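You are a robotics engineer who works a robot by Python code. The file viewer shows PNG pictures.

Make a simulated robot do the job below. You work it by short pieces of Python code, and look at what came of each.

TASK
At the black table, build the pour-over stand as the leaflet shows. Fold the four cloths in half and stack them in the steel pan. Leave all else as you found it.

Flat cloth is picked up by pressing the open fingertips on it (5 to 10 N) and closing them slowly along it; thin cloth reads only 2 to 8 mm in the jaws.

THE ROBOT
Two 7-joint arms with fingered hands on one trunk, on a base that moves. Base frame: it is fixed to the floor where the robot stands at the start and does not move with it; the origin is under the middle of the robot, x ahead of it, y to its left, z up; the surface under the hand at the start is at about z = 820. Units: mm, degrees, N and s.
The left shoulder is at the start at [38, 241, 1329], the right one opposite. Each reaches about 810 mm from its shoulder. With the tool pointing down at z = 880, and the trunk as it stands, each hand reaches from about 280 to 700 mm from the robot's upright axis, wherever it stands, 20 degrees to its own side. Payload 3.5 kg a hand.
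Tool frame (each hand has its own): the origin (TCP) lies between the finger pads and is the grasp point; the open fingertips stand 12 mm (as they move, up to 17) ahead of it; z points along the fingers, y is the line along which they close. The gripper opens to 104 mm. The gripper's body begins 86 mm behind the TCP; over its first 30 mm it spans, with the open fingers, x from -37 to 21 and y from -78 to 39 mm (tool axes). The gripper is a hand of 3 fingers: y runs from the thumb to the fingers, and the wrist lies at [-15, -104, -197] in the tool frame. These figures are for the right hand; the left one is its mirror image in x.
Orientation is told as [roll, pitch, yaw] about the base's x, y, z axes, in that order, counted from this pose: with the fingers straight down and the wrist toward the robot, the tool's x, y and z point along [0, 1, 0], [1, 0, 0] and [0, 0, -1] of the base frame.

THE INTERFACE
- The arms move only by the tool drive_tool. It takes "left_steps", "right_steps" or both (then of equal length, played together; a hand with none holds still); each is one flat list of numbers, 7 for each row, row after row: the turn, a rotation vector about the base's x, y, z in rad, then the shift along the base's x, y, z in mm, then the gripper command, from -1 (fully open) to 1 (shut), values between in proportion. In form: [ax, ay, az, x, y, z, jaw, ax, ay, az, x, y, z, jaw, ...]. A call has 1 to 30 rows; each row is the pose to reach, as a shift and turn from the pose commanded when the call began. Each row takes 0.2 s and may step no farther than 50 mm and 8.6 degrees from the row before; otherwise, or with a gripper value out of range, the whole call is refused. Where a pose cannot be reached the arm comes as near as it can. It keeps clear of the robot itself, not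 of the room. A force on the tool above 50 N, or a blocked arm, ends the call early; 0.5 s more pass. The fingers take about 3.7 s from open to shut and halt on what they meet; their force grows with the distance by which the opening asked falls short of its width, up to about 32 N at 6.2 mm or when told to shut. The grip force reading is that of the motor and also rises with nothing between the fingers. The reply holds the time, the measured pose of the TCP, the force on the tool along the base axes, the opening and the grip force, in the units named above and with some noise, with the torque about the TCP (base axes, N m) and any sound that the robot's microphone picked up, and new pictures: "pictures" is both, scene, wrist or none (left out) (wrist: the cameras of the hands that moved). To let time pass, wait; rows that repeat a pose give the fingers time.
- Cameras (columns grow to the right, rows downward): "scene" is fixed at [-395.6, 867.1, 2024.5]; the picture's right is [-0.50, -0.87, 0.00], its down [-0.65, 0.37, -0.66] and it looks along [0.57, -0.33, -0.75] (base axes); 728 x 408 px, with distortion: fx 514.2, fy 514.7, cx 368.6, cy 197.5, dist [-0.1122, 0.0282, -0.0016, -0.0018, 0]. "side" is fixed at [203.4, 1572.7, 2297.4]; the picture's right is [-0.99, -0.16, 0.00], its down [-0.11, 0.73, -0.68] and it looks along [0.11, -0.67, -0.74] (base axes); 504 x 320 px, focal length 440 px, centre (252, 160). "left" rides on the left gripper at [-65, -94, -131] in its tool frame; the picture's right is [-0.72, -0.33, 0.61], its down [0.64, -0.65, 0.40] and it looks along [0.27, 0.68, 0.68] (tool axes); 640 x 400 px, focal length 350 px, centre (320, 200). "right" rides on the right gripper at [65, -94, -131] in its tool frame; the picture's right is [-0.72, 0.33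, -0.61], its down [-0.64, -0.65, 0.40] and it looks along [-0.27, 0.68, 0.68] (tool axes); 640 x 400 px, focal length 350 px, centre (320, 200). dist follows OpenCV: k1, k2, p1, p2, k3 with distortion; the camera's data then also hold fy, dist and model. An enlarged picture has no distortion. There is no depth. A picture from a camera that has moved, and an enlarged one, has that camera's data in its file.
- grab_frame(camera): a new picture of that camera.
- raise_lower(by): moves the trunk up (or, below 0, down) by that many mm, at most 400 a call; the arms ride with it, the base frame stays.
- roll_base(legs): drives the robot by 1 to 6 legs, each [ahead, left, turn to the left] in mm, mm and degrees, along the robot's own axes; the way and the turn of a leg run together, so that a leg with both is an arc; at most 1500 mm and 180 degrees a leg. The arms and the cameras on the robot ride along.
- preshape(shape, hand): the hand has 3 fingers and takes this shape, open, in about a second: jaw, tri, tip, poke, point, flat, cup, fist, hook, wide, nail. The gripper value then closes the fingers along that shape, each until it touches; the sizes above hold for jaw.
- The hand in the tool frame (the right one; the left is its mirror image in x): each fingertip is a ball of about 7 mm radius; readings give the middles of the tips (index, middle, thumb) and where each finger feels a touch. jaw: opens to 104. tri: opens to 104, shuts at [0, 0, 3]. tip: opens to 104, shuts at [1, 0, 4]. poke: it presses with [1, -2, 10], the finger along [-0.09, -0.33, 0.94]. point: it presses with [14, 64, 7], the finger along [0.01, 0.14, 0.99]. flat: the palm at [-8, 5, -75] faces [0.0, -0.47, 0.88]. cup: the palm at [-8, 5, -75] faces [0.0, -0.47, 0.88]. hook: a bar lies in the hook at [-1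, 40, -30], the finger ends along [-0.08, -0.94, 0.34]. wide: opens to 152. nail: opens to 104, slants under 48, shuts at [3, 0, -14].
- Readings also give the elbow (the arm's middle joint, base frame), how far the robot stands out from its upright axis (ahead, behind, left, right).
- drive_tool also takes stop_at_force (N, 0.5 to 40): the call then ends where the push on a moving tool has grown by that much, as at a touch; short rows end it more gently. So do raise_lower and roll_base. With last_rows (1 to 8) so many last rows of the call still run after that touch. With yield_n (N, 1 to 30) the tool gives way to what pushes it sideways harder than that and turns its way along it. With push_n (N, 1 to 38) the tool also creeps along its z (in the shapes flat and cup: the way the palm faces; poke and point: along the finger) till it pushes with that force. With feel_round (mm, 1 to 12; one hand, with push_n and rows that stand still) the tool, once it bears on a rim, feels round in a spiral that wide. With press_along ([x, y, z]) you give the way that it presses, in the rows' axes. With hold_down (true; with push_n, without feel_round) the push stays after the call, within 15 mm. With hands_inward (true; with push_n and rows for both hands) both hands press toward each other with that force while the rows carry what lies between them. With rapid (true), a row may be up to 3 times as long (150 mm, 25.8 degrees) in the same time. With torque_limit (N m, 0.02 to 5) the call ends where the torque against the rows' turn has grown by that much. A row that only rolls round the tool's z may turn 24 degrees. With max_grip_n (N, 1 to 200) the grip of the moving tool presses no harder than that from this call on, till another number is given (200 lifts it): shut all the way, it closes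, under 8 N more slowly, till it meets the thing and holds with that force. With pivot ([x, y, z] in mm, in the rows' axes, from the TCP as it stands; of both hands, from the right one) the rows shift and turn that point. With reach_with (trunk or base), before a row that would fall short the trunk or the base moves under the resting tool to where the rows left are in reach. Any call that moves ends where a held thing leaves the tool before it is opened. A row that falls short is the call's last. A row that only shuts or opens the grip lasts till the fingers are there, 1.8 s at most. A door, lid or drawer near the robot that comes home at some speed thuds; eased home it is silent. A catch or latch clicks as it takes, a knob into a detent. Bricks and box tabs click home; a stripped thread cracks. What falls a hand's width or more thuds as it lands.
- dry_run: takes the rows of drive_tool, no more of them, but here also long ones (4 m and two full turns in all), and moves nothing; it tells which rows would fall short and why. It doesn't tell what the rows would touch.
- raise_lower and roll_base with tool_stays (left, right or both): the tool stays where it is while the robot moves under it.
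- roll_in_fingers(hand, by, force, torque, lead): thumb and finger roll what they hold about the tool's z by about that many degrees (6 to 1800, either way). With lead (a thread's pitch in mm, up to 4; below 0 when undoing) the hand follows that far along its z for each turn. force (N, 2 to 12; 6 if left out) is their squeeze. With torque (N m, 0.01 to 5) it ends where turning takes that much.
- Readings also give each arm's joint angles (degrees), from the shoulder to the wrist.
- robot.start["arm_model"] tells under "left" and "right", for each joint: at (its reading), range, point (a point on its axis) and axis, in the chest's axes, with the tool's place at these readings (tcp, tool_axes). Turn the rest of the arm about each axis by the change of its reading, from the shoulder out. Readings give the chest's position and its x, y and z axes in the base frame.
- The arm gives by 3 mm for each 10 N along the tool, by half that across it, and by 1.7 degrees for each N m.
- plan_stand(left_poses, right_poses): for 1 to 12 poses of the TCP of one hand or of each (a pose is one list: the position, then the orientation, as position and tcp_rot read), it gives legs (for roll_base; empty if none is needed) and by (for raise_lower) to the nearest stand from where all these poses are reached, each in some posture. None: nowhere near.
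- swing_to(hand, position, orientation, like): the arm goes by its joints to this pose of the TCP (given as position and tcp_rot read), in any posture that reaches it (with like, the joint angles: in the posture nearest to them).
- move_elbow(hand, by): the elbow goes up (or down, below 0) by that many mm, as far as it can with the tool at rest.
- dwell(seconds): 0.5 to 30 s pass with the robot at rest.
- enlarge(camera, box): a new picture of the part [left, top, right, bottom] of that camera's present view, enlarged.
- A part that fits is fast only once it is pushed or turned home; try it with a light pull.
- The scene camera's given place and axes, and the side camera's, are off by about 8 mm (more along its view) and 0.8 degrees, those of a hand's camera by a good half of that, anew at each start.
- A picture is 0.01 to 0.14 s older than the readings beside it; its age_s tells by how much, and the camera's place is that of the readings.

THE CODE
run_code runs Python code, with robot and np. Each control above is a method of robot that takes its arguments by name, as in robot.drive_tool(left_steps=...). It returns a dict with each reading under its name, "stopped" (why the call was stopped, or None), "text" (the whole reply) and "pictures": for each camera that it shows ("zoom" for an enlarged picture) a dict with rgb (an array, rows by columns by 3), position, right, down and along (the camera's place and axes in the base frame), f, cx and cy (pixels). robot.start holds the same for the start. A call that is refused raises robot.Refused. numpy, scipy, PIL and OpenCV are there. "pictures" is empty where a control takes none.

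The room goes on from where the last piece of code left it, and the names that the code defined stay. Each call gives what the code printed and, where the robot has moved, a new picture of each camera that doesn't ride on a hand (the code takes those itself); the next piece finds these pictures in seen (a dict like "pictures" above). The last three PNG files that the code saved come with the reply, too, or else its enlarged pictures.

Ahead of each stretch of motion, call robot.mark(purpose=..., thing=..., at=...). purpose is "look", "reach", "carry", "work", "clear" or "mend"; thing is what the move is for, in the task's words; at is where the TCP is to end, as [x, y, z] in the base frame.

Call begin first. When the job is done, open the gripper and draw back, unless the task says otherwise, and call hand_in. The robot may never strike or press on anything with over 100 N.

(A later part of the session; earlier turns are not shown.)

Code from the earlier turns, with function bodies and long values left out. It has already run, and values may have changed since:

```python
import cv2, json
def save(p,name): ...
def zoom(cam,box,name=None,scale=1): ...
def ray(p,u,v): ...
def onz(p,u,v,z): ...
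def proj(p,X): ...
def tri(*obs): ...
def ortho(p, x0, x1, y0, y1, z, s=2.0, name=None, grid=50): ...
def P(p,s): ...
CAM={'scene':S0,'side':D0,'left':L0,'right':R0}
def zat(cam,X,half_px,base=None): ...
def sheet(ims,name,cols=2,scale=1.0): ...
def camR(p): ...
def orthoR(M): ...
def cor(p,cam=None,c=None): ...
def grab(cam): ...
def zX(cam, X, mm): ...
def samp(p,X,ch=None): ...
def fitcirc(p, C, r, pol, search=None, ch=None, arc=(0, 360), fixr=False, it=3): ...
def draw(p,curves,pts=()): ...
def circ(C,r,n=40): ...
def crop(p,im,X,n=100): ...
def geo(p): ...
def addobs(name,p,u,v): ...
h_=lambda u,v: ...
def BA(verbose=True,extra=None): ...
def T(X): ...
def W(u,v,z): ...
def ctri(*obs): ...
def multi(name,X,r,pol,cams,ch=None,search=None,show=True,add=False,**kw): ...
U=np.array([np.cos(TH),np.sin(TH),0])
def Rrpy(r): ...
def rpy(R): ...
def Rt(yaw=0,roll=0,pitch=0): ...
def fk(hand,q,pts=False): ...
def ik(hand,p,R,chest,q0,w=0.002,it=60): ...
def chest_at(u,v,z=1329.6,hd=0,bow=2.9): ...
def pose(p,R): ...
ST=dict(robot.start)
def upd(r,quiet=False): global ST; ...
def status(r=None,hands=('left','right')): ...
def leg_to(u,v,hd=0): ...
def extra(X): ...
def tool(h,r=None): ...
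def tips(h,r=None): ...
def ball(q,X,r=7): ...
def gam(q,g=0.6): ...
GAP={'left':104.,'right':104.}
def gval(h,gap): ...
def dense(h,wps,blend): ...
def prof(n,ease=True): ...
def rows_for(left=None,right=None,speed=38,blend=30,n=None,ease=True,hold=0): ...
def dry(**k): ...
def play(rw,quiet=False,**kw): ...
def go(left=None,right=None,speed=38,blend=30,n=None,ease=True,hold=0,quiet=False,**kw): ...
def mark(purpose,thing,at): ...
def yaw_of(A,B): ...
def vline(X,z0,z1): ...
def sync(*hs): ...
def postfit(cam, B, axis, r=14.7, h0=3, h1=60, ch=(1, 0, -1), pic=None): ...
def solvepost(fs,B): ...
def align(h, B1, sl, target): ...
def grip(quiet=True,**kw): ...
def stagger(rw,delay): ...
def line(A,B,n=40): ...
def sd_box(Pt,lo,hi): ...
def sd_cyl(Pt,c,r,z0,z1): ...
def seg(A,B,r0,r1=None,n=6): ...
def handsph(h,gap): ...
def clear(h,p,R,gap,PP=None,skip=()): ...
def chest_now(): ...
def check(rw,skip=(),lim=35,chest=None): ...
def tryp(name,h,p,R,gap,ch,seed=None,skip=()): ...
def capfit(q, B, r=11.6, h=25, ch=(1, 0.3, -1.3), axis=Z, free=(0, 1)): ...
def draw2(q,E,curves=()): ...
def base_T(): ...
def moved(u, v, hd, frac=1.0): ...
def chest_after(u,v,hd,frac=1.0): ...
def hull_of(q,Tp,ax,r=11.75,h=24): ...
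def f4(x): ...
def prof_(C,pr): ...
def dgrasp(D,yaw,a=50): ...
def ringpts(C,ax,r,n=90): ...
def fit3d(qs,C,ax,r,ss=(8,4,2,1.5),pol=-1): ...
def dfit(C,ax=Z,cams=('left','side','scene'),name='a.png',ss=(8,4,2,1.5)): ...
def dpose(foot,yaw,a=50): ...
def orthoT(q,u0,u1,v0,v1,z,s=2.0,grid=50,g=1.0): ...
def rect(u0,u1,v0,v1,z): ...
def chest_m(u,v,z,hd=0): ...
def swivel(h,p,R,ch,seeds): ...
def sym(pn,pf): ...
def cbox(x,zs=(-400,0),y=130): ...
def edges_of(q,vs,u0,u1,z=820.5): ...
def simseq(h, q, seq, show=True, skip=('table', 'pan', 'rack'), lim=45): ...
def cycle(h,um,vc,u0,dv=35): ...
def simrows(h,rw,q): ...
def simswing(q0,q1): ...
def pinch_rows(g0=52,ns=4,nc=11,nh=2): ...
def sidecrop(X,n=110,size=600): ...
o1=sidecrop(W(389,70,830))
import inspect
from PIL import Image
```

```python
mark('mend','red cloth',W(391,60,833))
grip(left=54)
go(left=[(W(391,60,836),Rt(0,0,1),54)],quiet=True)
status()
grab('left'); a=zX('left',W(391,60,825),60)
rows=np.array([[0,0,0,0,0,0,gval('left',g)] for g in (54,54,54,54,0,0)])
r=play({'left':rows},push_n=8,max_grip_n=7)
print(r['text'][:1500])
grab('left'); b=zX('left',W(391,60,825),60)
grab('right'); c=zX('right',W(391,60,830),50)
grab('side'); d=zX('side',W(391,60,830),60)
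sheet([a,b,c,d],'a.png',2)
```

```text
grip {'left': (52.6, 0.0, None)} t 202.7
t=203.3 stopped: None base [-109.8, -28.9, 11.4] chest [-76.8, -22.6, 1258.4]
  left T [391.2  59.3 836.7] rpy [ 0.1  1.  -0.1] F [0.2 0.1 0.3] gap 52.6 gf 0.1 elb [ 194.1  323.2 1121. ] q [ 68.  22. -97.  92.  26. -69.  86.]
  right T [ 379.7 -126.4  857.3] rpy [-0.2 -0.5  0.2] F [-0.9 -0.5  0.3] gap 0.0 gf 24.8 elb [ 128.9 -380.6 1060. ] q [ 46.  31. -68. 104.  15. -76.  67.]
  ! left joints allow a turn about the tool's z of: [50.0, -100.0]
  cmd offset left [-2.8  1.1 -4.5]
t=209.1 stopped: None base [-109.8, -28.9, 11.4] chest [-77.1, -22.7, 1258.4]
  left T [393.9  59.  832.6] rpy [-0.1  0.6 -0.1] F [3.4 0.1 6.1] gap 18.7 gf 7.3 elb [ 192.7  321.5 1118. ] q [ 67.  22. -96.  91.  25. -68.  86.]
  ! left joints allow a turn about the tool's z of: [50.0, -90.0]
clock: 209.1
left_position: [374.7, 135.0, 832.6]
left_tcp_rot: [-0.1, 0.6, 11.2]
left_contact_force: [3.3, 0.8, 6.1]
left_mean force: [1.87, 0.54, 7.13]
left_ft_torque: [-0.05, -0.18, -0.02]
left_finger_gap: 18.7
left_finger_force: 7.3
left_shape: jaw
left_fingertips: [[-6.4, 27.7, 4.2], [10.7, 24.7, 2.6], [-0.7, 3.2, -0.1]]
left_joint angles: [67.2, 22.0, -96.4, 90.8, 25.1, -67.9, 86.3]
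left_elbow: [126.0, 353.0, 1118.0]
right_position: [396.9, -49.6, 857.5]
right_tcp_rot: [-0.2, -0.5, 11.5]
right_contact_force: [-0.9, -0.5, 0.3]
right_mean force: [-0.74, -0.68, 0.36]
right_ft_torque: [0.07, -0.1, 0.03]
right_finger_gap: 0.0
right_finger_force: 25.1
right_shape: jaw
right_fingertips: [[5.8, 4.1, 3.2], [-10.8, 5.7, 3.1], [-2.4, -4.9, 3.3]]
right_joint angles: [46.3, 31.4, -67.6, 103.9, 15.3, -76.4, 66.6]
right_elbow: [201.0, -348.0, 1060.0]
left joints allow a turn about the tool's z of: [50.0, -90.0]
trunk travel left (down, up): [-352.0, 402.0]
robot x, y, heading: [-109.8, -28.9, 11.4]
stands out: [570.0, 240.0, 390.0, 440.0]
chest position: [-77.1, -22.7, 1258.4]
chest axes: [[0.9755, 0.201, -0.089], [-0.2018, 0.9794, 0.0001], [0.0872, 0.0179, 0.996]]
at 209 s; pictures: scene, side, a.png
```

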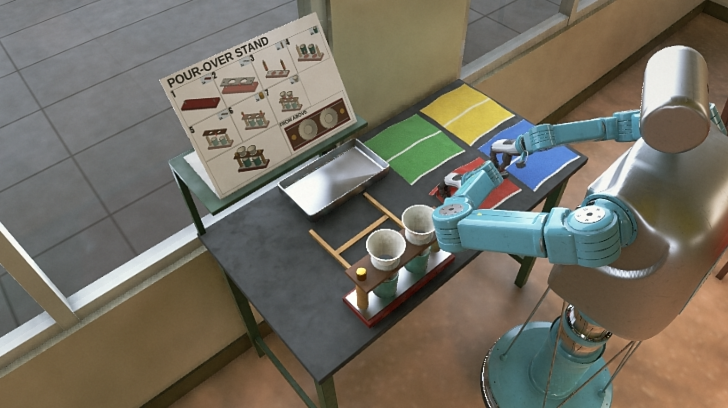

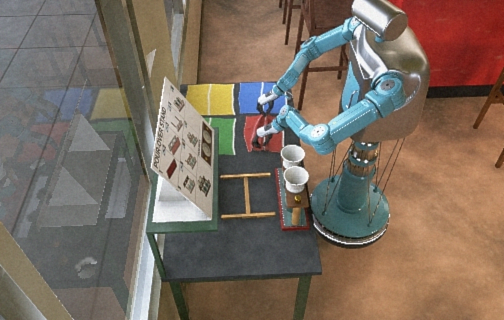

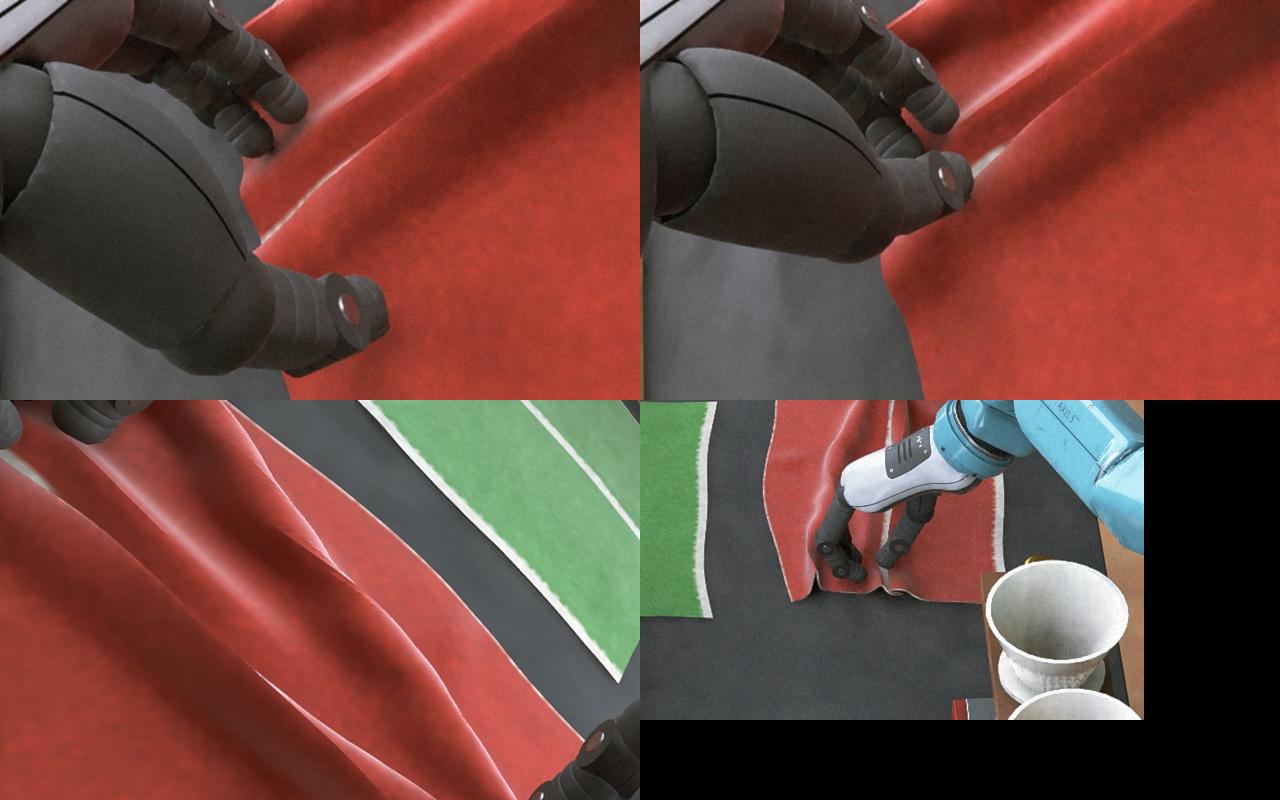

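```python
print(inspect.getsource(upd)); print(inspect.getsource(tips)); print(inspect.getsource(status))
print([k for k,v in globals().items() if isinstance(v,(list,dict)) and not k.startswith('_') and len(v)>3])
print({k:v for k,v in robot.start.items() if k not in ('pictures','arm_model','text')})
grab('side'); d=zX('side',W(391,70,825),45)
grab('scene'); e=zX('scene',W(391,70,825),45)
sheet([d,e],'a.png',1,2.0)
```

```text
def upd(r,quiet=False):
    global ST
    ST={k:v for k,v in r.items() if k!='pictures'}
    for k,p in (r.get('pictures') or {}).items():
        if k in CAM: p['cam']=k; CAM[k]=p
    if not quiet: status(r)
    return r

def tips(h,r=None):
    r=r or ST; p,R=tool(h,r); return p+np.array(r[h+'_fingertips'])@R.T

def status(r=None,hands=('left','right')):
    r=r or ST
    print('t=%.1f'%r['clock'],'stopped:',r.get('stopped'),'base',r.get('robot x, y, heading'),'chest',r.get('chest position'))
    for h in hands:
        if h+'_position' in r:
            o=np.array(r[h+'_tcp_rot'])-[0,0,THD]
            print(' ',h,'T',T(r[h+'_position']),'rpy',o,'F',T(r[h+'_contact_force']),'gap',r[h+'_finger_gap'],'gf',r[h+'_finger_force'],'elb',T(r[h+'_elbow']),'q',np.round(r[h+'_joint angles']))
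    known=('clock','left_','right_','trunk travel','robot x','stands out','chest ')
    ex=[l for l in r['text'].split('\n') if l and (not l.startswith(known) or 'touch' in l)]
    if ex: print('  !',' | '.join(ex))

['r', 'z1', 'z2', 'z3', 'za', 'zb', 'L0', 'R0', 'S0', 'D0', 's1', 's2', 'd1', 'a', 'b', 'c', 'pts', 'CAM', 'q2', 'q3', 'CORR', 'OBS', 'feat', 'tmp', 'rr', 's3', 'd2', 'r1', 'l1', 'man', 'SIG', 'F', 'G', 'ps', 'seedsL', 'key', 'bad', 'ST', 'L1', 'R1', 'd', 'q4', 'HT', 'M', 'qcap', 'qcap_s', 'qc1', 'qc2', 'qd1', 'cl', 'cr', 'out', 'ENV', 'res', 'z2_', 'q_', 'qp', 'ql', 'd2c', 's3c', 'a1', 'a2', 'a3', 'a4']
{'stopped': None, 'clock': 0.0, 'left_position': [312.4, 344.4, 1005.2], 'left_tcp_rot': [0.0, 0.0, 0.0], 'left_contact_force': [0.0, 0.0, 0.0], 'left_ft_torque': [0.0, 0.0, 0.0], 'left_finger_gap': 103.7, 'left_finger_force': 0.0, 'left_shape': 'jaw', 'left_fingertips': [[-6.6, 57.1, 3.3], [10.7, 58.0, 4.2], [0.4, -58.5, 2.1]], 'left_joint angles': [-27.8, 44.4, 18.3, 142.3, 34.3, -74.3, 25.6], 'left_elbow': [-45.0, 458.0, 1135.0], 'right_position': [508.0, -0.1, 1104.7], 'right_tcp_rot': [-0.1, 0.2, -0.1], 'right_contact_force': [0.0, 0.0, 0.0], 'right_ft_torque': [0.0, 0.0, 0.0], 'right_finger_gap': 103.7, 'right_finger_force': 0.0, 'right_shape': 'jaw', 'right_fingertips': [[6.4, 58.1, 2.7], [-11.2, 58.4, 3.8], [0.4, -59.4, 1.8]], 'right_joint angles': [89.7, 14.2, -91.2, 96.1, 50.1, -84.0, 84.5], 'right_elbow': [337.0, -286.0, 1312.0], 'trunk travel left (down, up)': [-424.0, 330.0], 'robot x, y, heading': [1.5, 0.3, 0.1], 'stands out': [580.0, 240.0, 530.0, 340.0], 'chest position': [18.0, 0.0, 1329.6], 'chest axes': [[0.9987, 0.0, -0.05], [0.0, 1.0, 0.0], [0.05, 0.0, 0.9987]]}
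at 209 s; pictures: a.png
```

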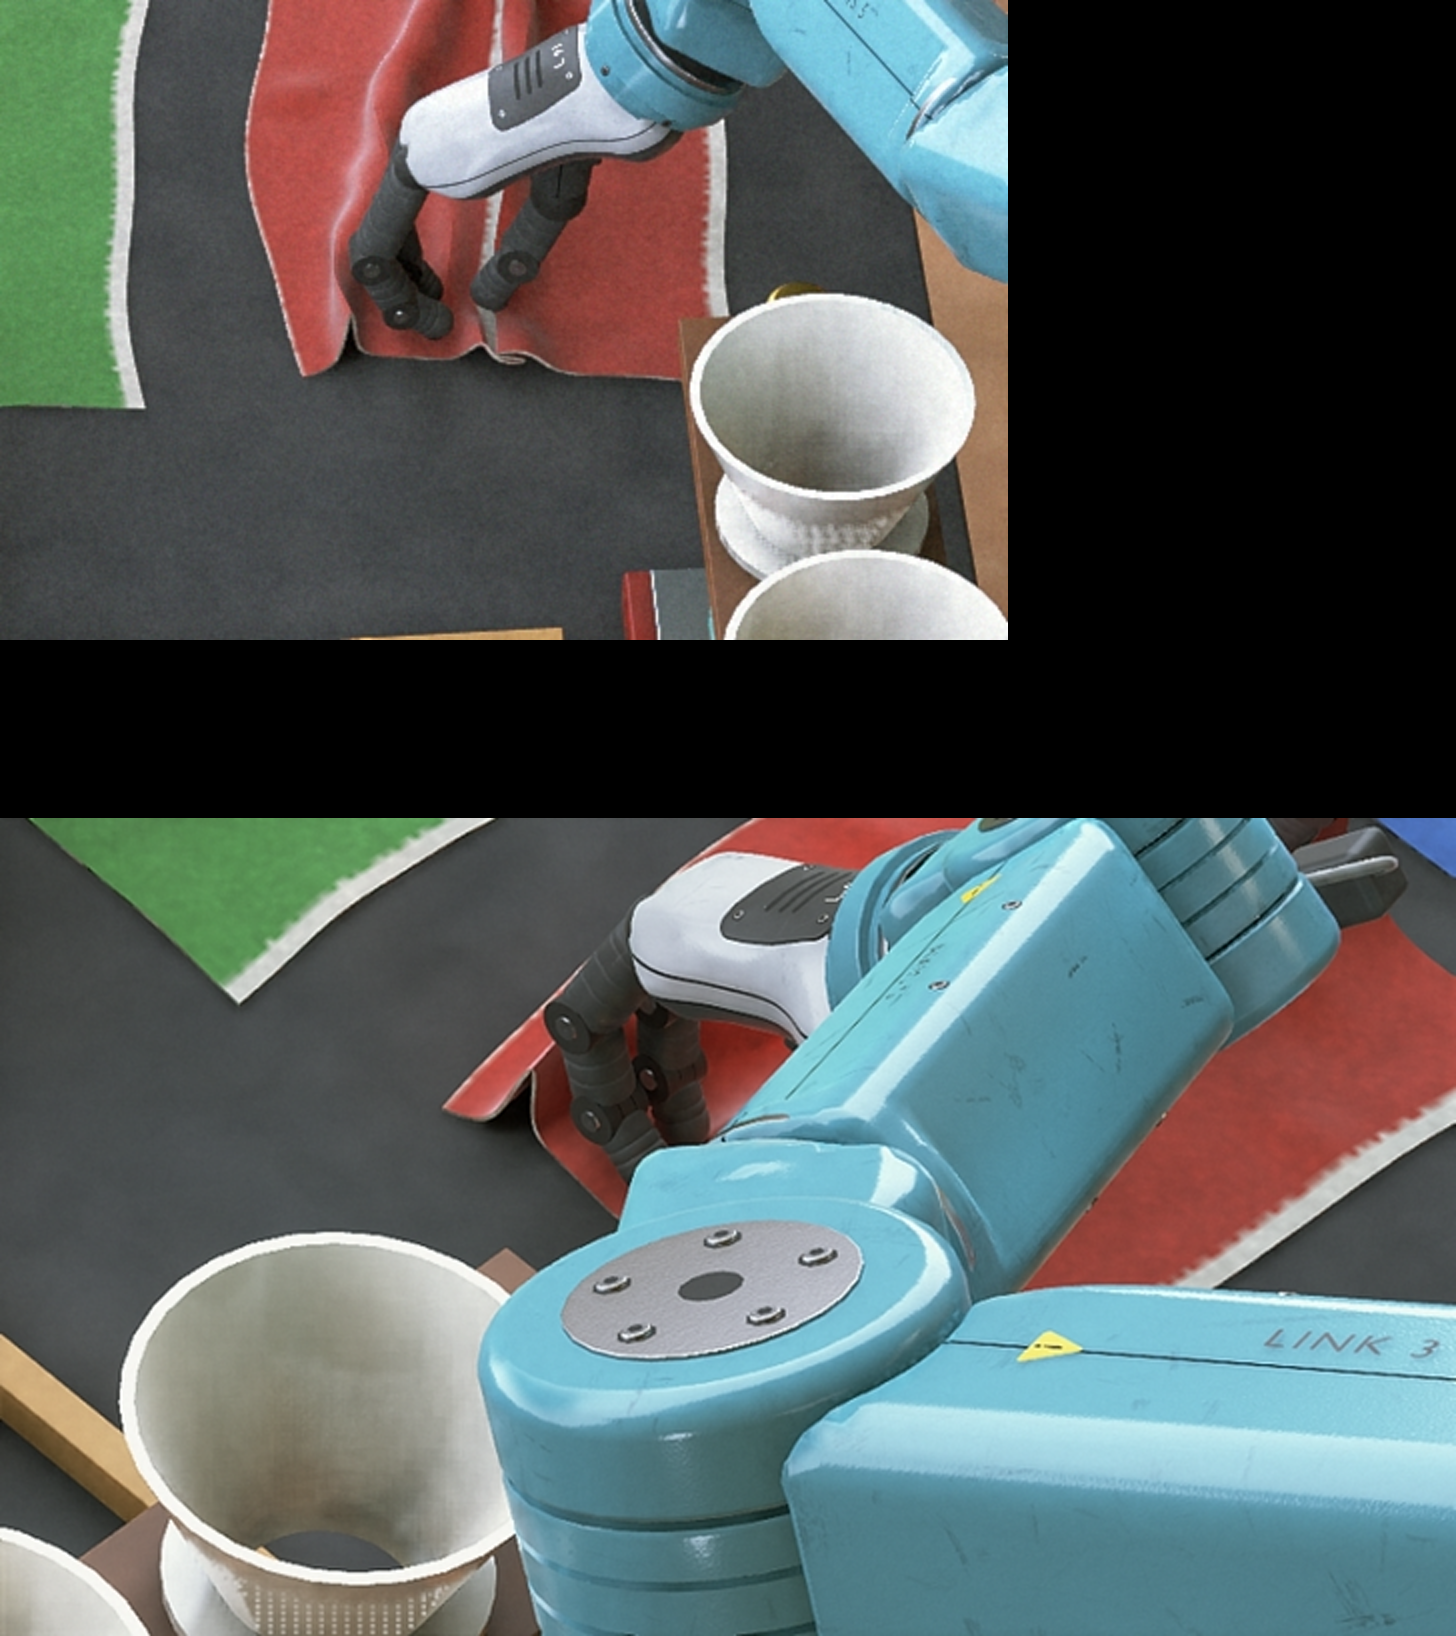

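```python
LOG=[]
def lg(tag=''):
    for h in ('left','right'):
        if h+'_fingertips' in ST:
            F_=T(ST[h+'_contact_force']); tq=T(np.array(ST[h+'_ft_torque'])*1000)
            LOG.append((tag,h,ST['clock'],ST[h+'_finger_gap'],ST[h+'_fingertips'],F_,tq))
def pl(h):
    F_=T(ST[h+'_contact_force']); tq=T(np.array(ST[h+'_ft_torque'])*1000)
    print(h,'gap',ST[h+'_finger_gap'],'gf',ST[h+'_finger_force'],'tips',ST[h+'_fingertips'],'world',[T(t).tolist() for t in tips(h)],'F',F_,'tq',tq)
mark('mend','red cloth',W(385,60,833))
go(left=[(W(391,60,846),Rt(0,0,0),18.7)],quiet=True,max_grip_n=30)
grip(left=88); pl('left')
go(left=[(W(385,60,836),Rt(0,0,-1.5),88)],quiet=True); pl('left')
grab('side'); a=zX('side',W(391,70,825),45)
r=play({'left':np.array([[0,0,0,0,0,0,gval('left',88)]]*5)},push_n=8,hold_down=False); pl('left')
grab('side'); b=zX('side',W(391,70,825),45)
grab('left'); c=zX('left',W(391,60,825),70)
sheet([a,b,c],'a.png',2,1.3)
```

```text
grip {'left': (88.9, 0.2, None)} t 211.0
left gap 88.9 gf 0.2 tips [[-6.8, 51.6, 3.9], [10.4, 50.1, 3.6], [-0.6, -52.0, 3.0]] world [[442.11132442931773, 52.319579695111486, 841.9817671019782], [440.6447575148901, 69.52266293915355, 842.2700523497203], [338.5409007402987, 58.70191516668608, 844.1365596222375]] F [ 0.1 -0.2 -0.7] tq [ 21.6 -45.1  20. ]
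left gap 88.9 gf 0.0 tips [[-6.8, 51.6, 3.9], [10.4, 50.1, 3.6], [-0.6, -52.0, 3.0]] world [[436.2894997769887, 52.802669051312876, 832.9089675253025], [434.81505918326013, 70.00471883891717, 833.2180112768136], [332.6978573348092, 59.18189996079212, 832.3732165242084]] F [ 0.3 -0.2  0.6] tq [37.2 84.3 10. ]
  cmd offset left [-0.8 -0.  -4.1]
t=212.9 stopped: None base [-109.9, -28.9, 11.4] chest [-77.6, -22.7, 1258.5]
  left T [385.6  59.5 831.9] rpy [ 0.1 -1.   0. ] F [-1.3  2.   7.6] gap 87.1 gf 0.0 elb [ 188.4  325.4 1112. ] q [ 66.  23. -96.  93.  22. -70.  88.]
  ! left joints allow a turn about the tool's z of: [50.0, -100.0]
left gap 87.1 gf 0.0 tips [[-6.8, 51.6, 3.9], [11.6, 49.8, 3.4], [0.5, -52.8, 3.0]] world [[437.2928735521381, 52.6968580521254, 828.8892776748886], [435.48386104361657, 71.09595736314692, 829.3898955802607], [332.89284467662657, 59.99527613806309, 827.9798469544784]] F [-1.3  2.   7.6] tq [51.  0. 60.]
at 213 s; pictures: scene, side, a.png
```

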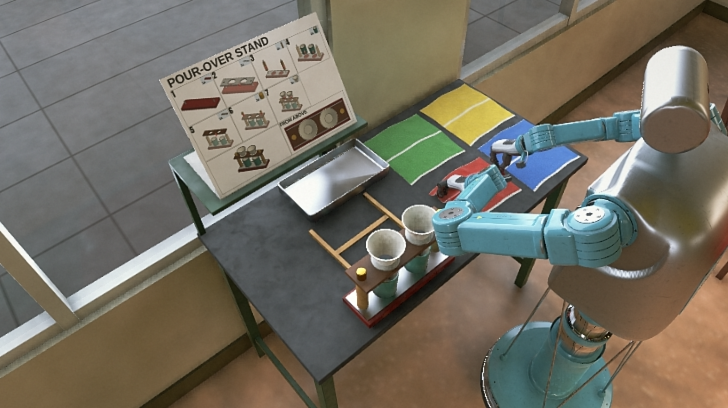

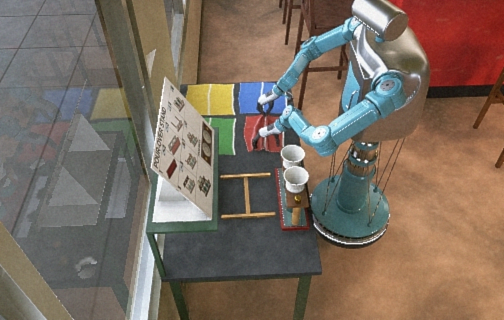

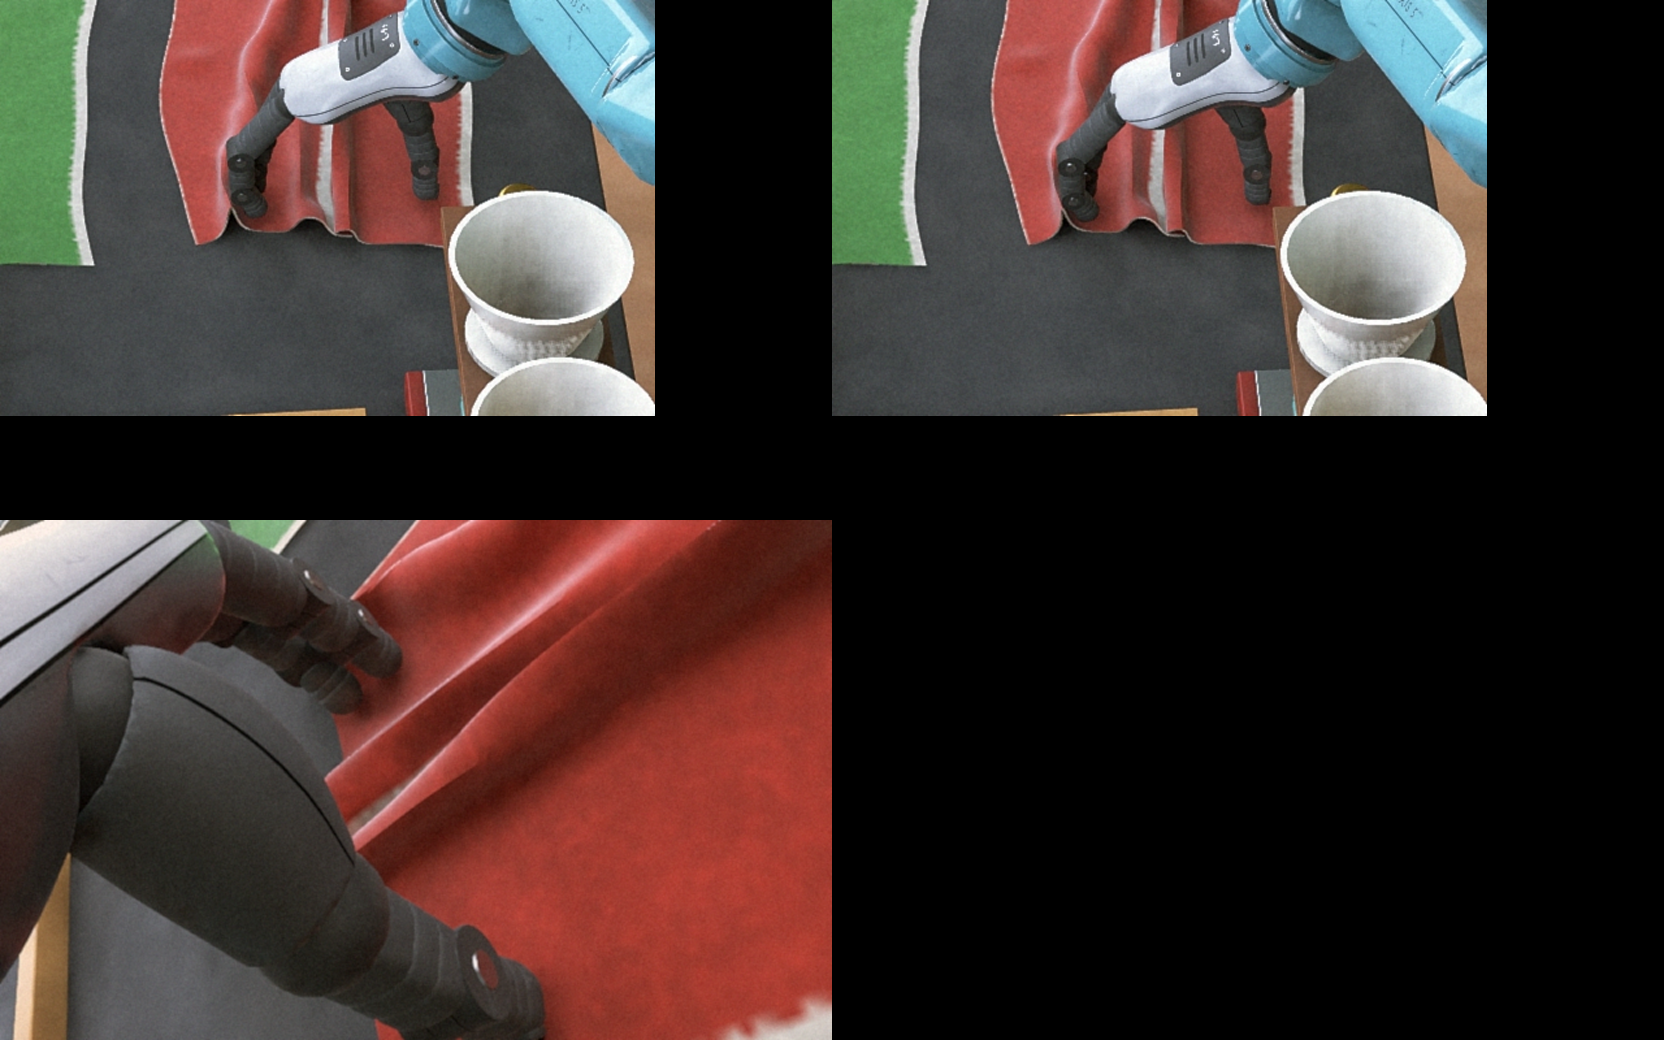

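```python
mark('work','red cloth',W(385,60,832))
r=play({'left':np.array([[0,0,0,0,0,0,gval('left',g)] for g in (88,25,25)])},push_n=8); pl('left')
grab('side'); b=zX('side',W(391,70,825),45)
grab('left'); c=zX('left',W(391,60,825),50)
sheet([b,c],'a.png',1,2.0)
```

```text
cmd offset left [ 0.4  3.5 -2. ]
t=215.1 stopped: None base [-109.8, -29.0, 11.4] chest [-77.0, -23.3, 1258.4]
  left T [384.6  56.2 831.1] rpy [-0.2 -0.9 -0.3] F [ 0.5 -2.7  4. ] gap 17.6 gf 12.3 elb [ 188.2  324.4 1112. ] q [ 66.  23. -96.  94.  22. -69.  88.]
  ! left joints allow a turn about the tool's z of: [50.0, -100.0]
left gap 17.6 gf 12.3 tips [[-2.5, 4.9, 1.7], [10.9, 12.5, 0.5], [4.0, -8.2, 0.1]] world [[389.4867705970973, 53.70265285503177, 829.4859114872687], [397.1377985459615, 67.06688268728685, 830.7583627894261], [376.3978542336562, 60.276821506820454, 830.8572520608251]] F [ 0.5 -2.7  4. ] tq [ -9.8   2.  -30. ]
at 215 s; pictures: scene, side, a.png
```

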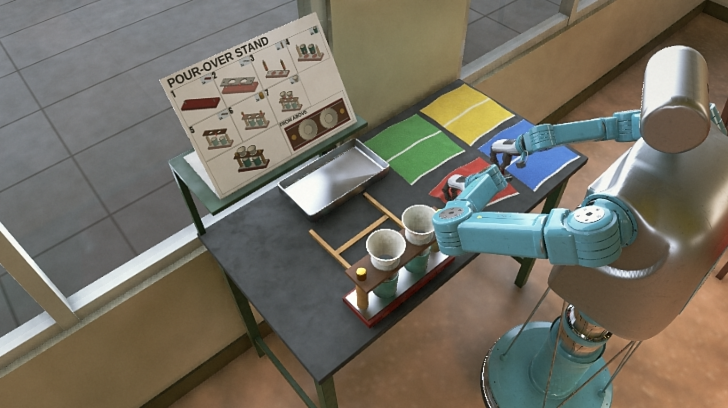

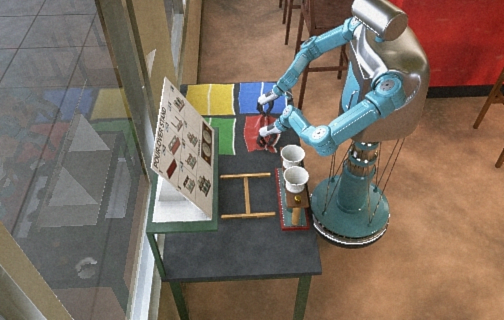

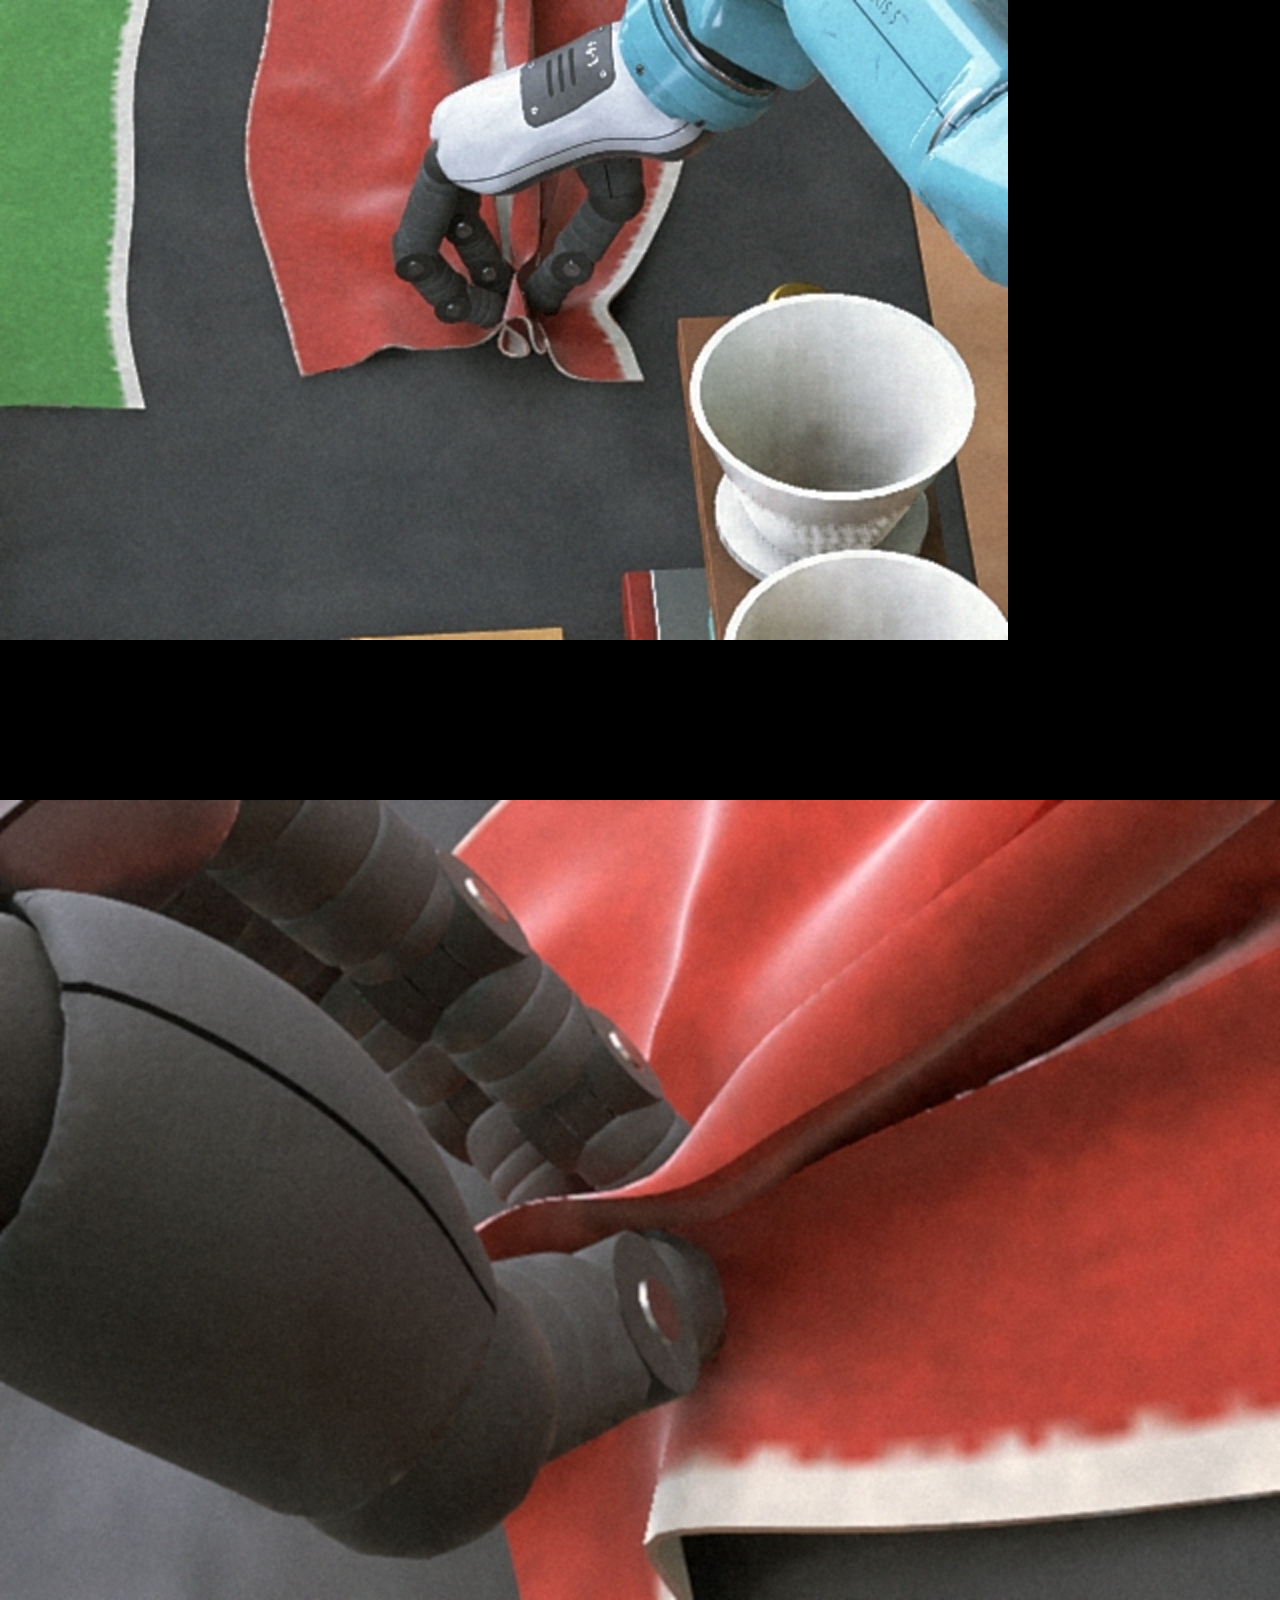

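```python
grip(left=0,max_grip_n=20); pl('left')
grab('side'); a=zX('side',W(385,70,825),45)
mark('work','red cloth',W(381,60,858))
go(left=[(W(381,60,858),Rt(0,0,0),0)],speed=8); pl('left')
grab('side'); b=zX('side',W(385,50,835),70)
grab('left'); c=zX('left',W(381,60,850),60)
grab('right'); 
sheet([a,b,c,CAM['right']],'a.png',2,1.3)
```

```text
grip {'left': (1.8, 20.2, None)} t 216.5
left gap 1.8 gf 20.2 tips [[-6.5, 0.5, 3.3], [11.5, 7.4, 1.9], [2.2, -10.9, 2.0]] world [[386.51206307064285, 51.59096169297639, 828.9205767411588], [393.4185367747218, 69.58135107358677, 830.4093718610076], [375.10658194398854, 60.31313696336399, 830.0062372876337]] F [ 2.  -1.   5.9] tq [49.  41.2 10. ]
t=218.0 stopped: None base [-109.8, -28.9, 11.4] chest [-76.8, -22.6, 1258.4]
  left T [380.7  59.5 857.5] rpy [0.3 0.2 0.4] F [ 0.2 -0.7 -0.2] gap 0.0 gf 20.1 elb [ 192.5  330.7 1123. ] q [ 68.  24. -94.  98.  25. -74.  87.]
  ! left joints allow a turn about the tool's z of: [60.0, -110.0]
left gap 0.0 gf 20.1 tips [[-7.4, 0.1, 3.2], [10.8, 5.2, 2.0], [3.0, -10.4, 2.6]] world [[380.8893948757012, 52.16568485517671, 854.2609683985968], [385.8667474448559, 70.39434463094253, 855.5384362775304], [370.3194169281437, 62.48886051736446, 854.952062050544]] F [ 0.2 -0.7 -0.2] tq [-19.6   3.9 -20. ]
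at 218 s; pictures: scene, side, a.png
```

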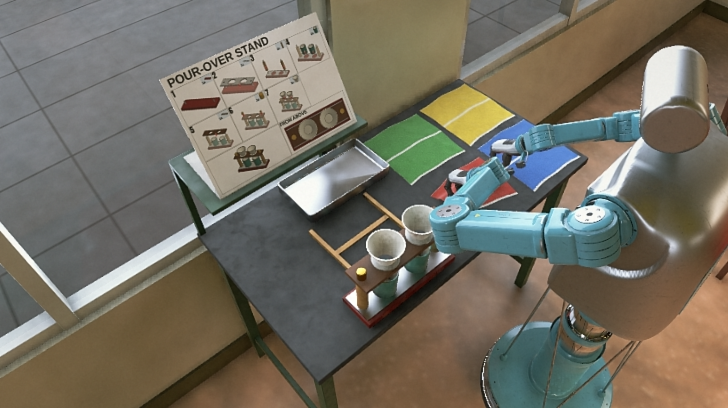

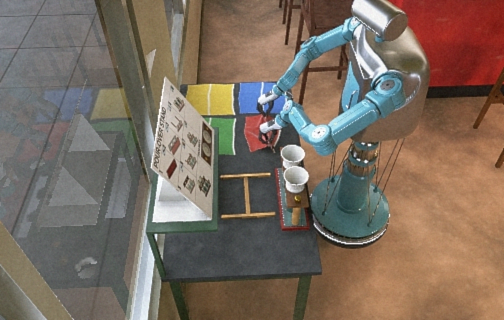

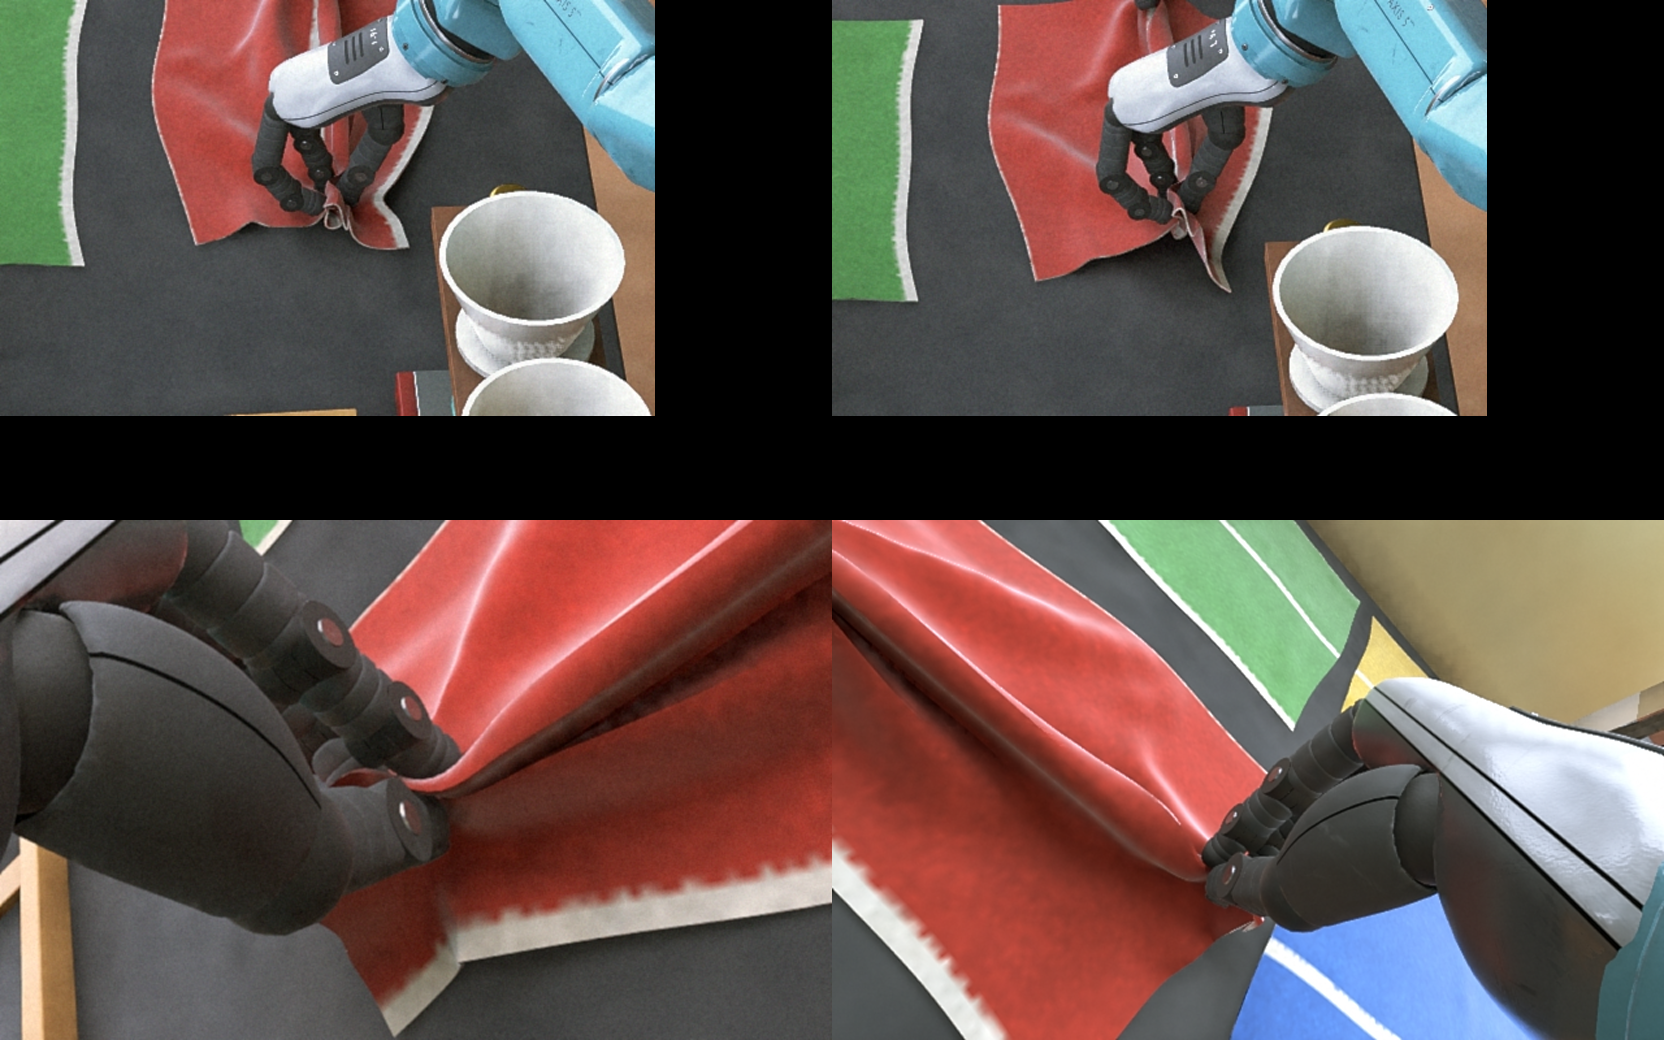

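```python
mark('carry','red cloth',W(397,62,962))
rw=rows_for(left=[(W(383,61,920),Rt(0,0,-5),0),(W(397,62,962),Rt(0,0,-15),0)],right=[(W(382,-127,920),Rt(0,0,-5),0),(W(397,-128,962),Rt(0,0,-15),0)],speed=14)
check(rw,lim=60)
play(rw)
for c in ('scene','side','left','right'): grab(c)
a=zX('side',W(397,-20,910),90); b=zX('scene',W(397,-20,910),90)
sheet([a,b,CAM['left'],CAM['right']],'a.png',2,1.3)
```

```text
check left 10 rows, ik err 0 {'table': (33, 0), 'dripR': (40, 0)} elbow [ 199.4  351.5 1156.8] q [ 75.  28. -93. 113.  16. -84.  91.]
check right 10 rows, ik err 0 {'table': (32, 0)} elbow [ 137.8 -397.9 1081.4] q [ 51.  35. -65. 118.   8. -84.  69.]
t=220.8 stopped: None base [-109.8, -28.9, 11.4] chest [-76.8, -22.7, 1258.4]
  left T [396.5  61.1 962. ] rpy [  0.4 -14.8   0.4] F [-0.5 -3.6  0.4] gap 0.0 gf 20.3 elb [ 201.2  348.3 1158. ] q [ 75.  27. -93. 113.  17. -85.  91.]
  right T [ 396.8 -127.8  963.1] rpy [ -0.1 -14.9   0.1] F [-1.   1.8  0.3] gap 0.0 gf 24.9 elb [ 138.7 -397.9 1082. ] q [ 51.  35. -65. 118.   8. -84.  69.]
  ! left joints allow a turn about the tool's z of: [70.0, -90.0] | right joints allow a turn about the tool's z of: [70.0, -240.0]
at 221 s; pictures: scene, side, a.png
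```

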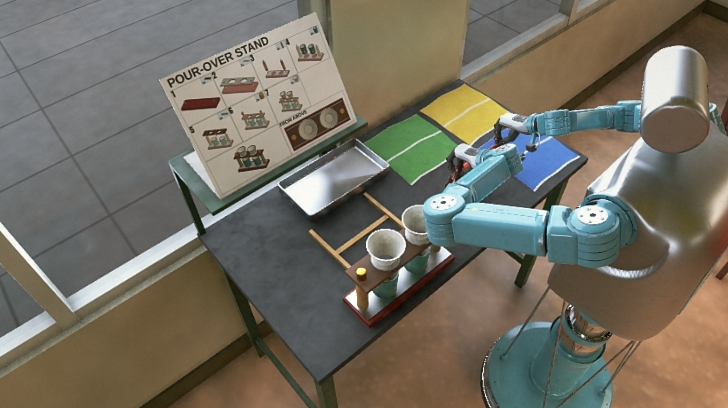

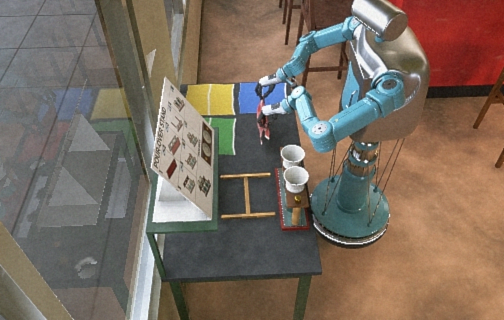

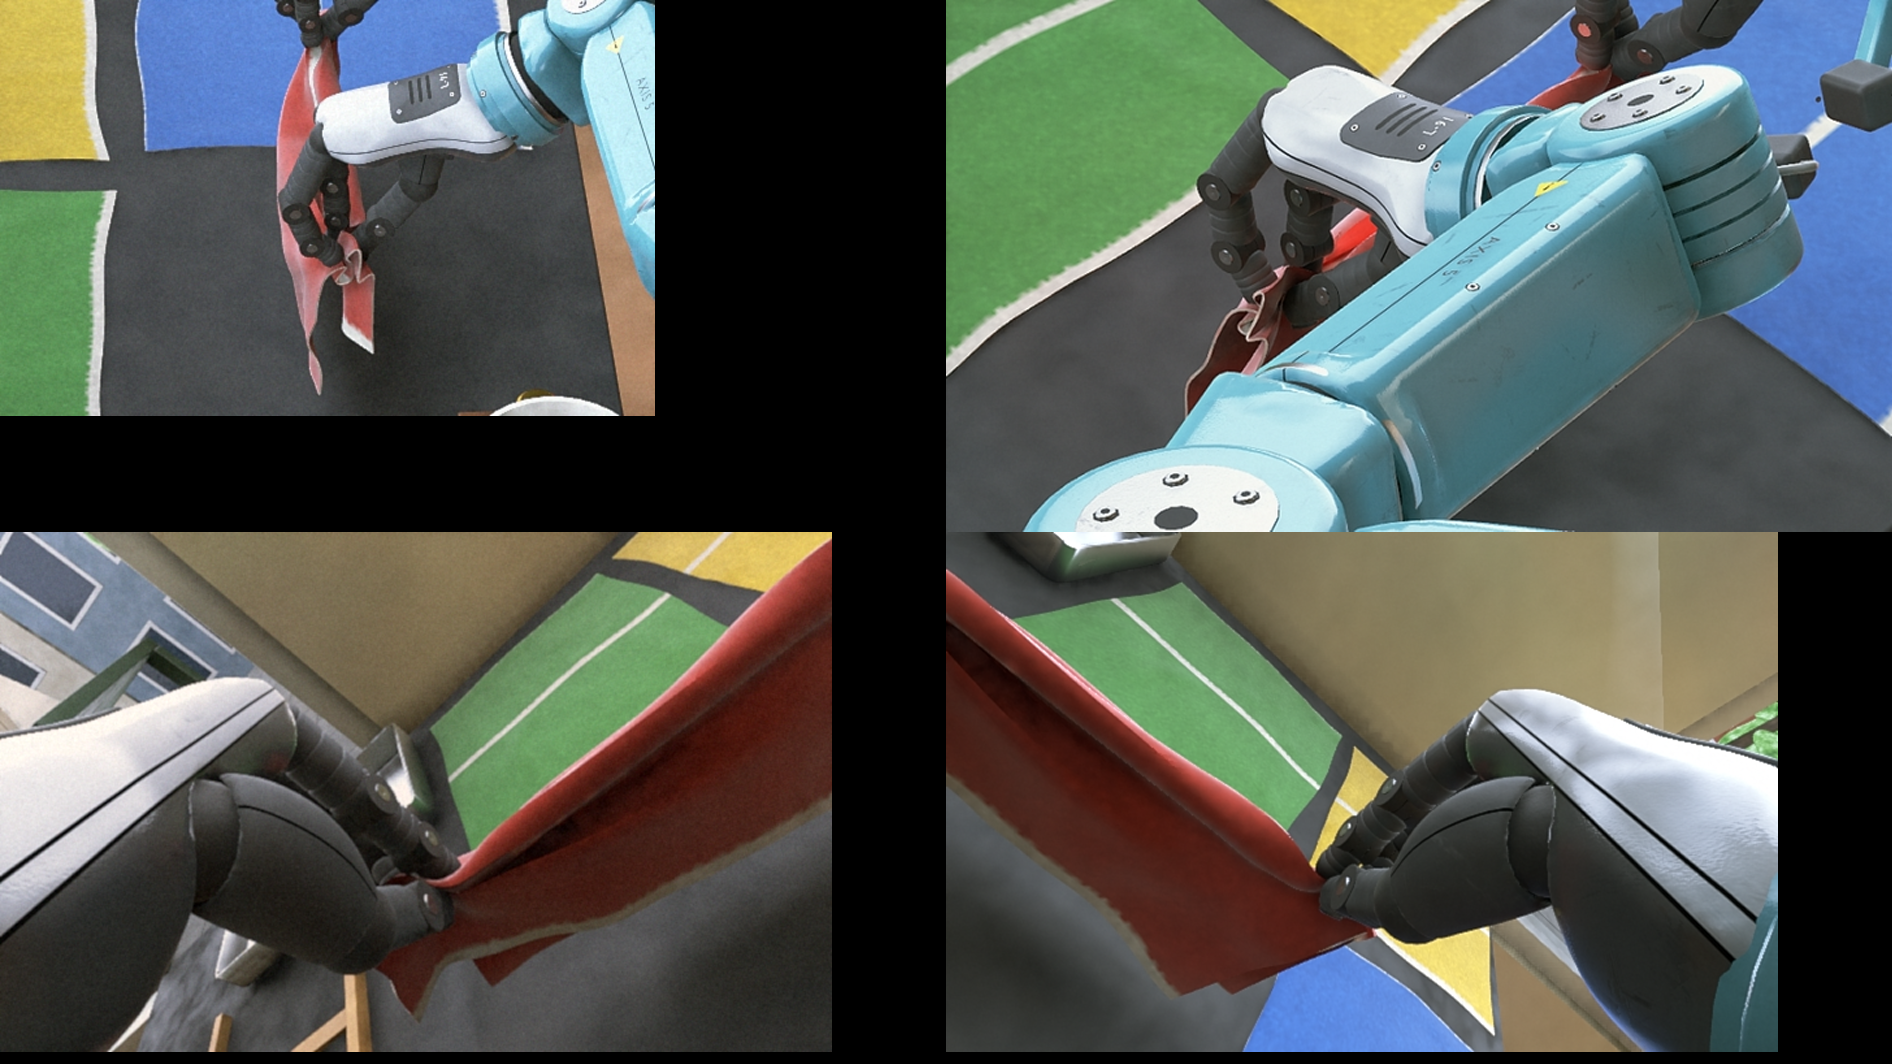

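```python
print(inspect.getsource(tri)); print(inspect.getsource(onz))
L=cor(CAM['left'],'left'); Rr=cor(CAM['right'],'right')
for n,(pa,pl_) in {'near':((372/1.3,352/1.3),(417/1.3,488/1.3)),'far':((319/1.3,393/1.3),(493/1.3,455/1.3))}.items():
    o=tri([(a,pa),(L,pl_)]); print(n,o if not isinstance(o,np.ndarray) else T(o))
```

```text
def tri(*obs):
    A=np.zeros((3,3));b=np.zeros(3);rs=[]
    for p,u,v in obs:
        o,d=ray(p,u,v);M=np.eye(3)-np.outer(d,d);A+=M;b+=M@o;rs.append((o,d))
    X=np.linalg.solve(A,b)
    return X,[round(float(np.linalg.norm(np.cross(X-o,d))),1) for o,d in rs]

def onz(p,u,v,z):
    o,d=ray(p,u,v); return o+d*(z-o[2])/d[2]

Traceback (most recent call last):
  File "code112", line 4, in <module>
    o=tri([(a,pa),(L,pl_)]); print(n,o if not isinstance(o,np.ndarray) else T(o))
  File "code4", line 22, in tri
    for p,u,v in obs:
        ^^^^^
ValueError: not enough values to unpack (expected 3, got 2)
at 221 s; pictures: none, as the robot has not moved
```

```python
for n,(pa,pl_) in {'near':((372/1.3,352/1.3),(417/1.3,488/1.3)),'far':((319/1.3,393/1.3),(493/1.3,455/1.3))}.items():
    X,e=tri((a,*pa),(L,*pl_)); print(n,T(X),e)
def onu(p,x,y,u):
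    o,d=ray(p,x,y); return o+d*(u-o@U)/(d@U)
for u_ in (385,395,405):
    print(u_,'right near',T(onu(Rr,234/1.3,462/1.3,u_)),'far',T(onu(Rr,287/1.3,460/1.3,u_)), 'near edge pts',[T(onu(Rr,x/1.3,y/1.3,u_)).round().tolist() for x,y in ((0,250),(130,360),(200,440))],[T(onu(L,x/1.3,y/1.3,u_)).round().tolist() for x,y in ((440,438),(600,385),(830,265))])
zr=zX('right',W(395,-140,900),90); zl=zX('left',W(395,70,900),90)
sheet([gam(zl,0.6),gam(zr,0.6)],'a.png',1,1.8)
```

```text
near [380.2 110.9 917.2] [0.7, 0.7]
far [407.7  96.6 869.5] [1.0, 1.0]
385 right near [ 385.  -121.3  853.7] far [ 385.  -135.8  879. ] near edge pts [[385.0, 4.0, 888.0], [385.0, -55.0, 876.0], [385.0, -102.0, 854.0]] [[385.0, 86.0, 929.0], [385.0, 26.0, 900.0], [385.0, -63.0, 883.0]]
395 right near [ 395.  -126.3  835.2] far [ 395.  -142.1  862.7] near edge pts [[395.0, 10.0, 873.0], [395.0, -55.0, 859.0], [395.0, -105.0, 835.0]] [[395.0, 94.0, 917.0], [395.0, 29.0, 885.0], [395.0, -68.0, 866.0]]
405 right near [ 405.  -131.4  816.6] far [ 405.  -148.4  846.3] near edge pts [[405.0, 15.0, 857.0], [405.0, -54.0, 843.0], [405.0, -109.0, 817.0]] [[405.0, 102.0, 905.0], [405.0, 32.0, 870.0], [405.0, -73.0, 850.0]]
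at 222 s; pictures: a.png
```

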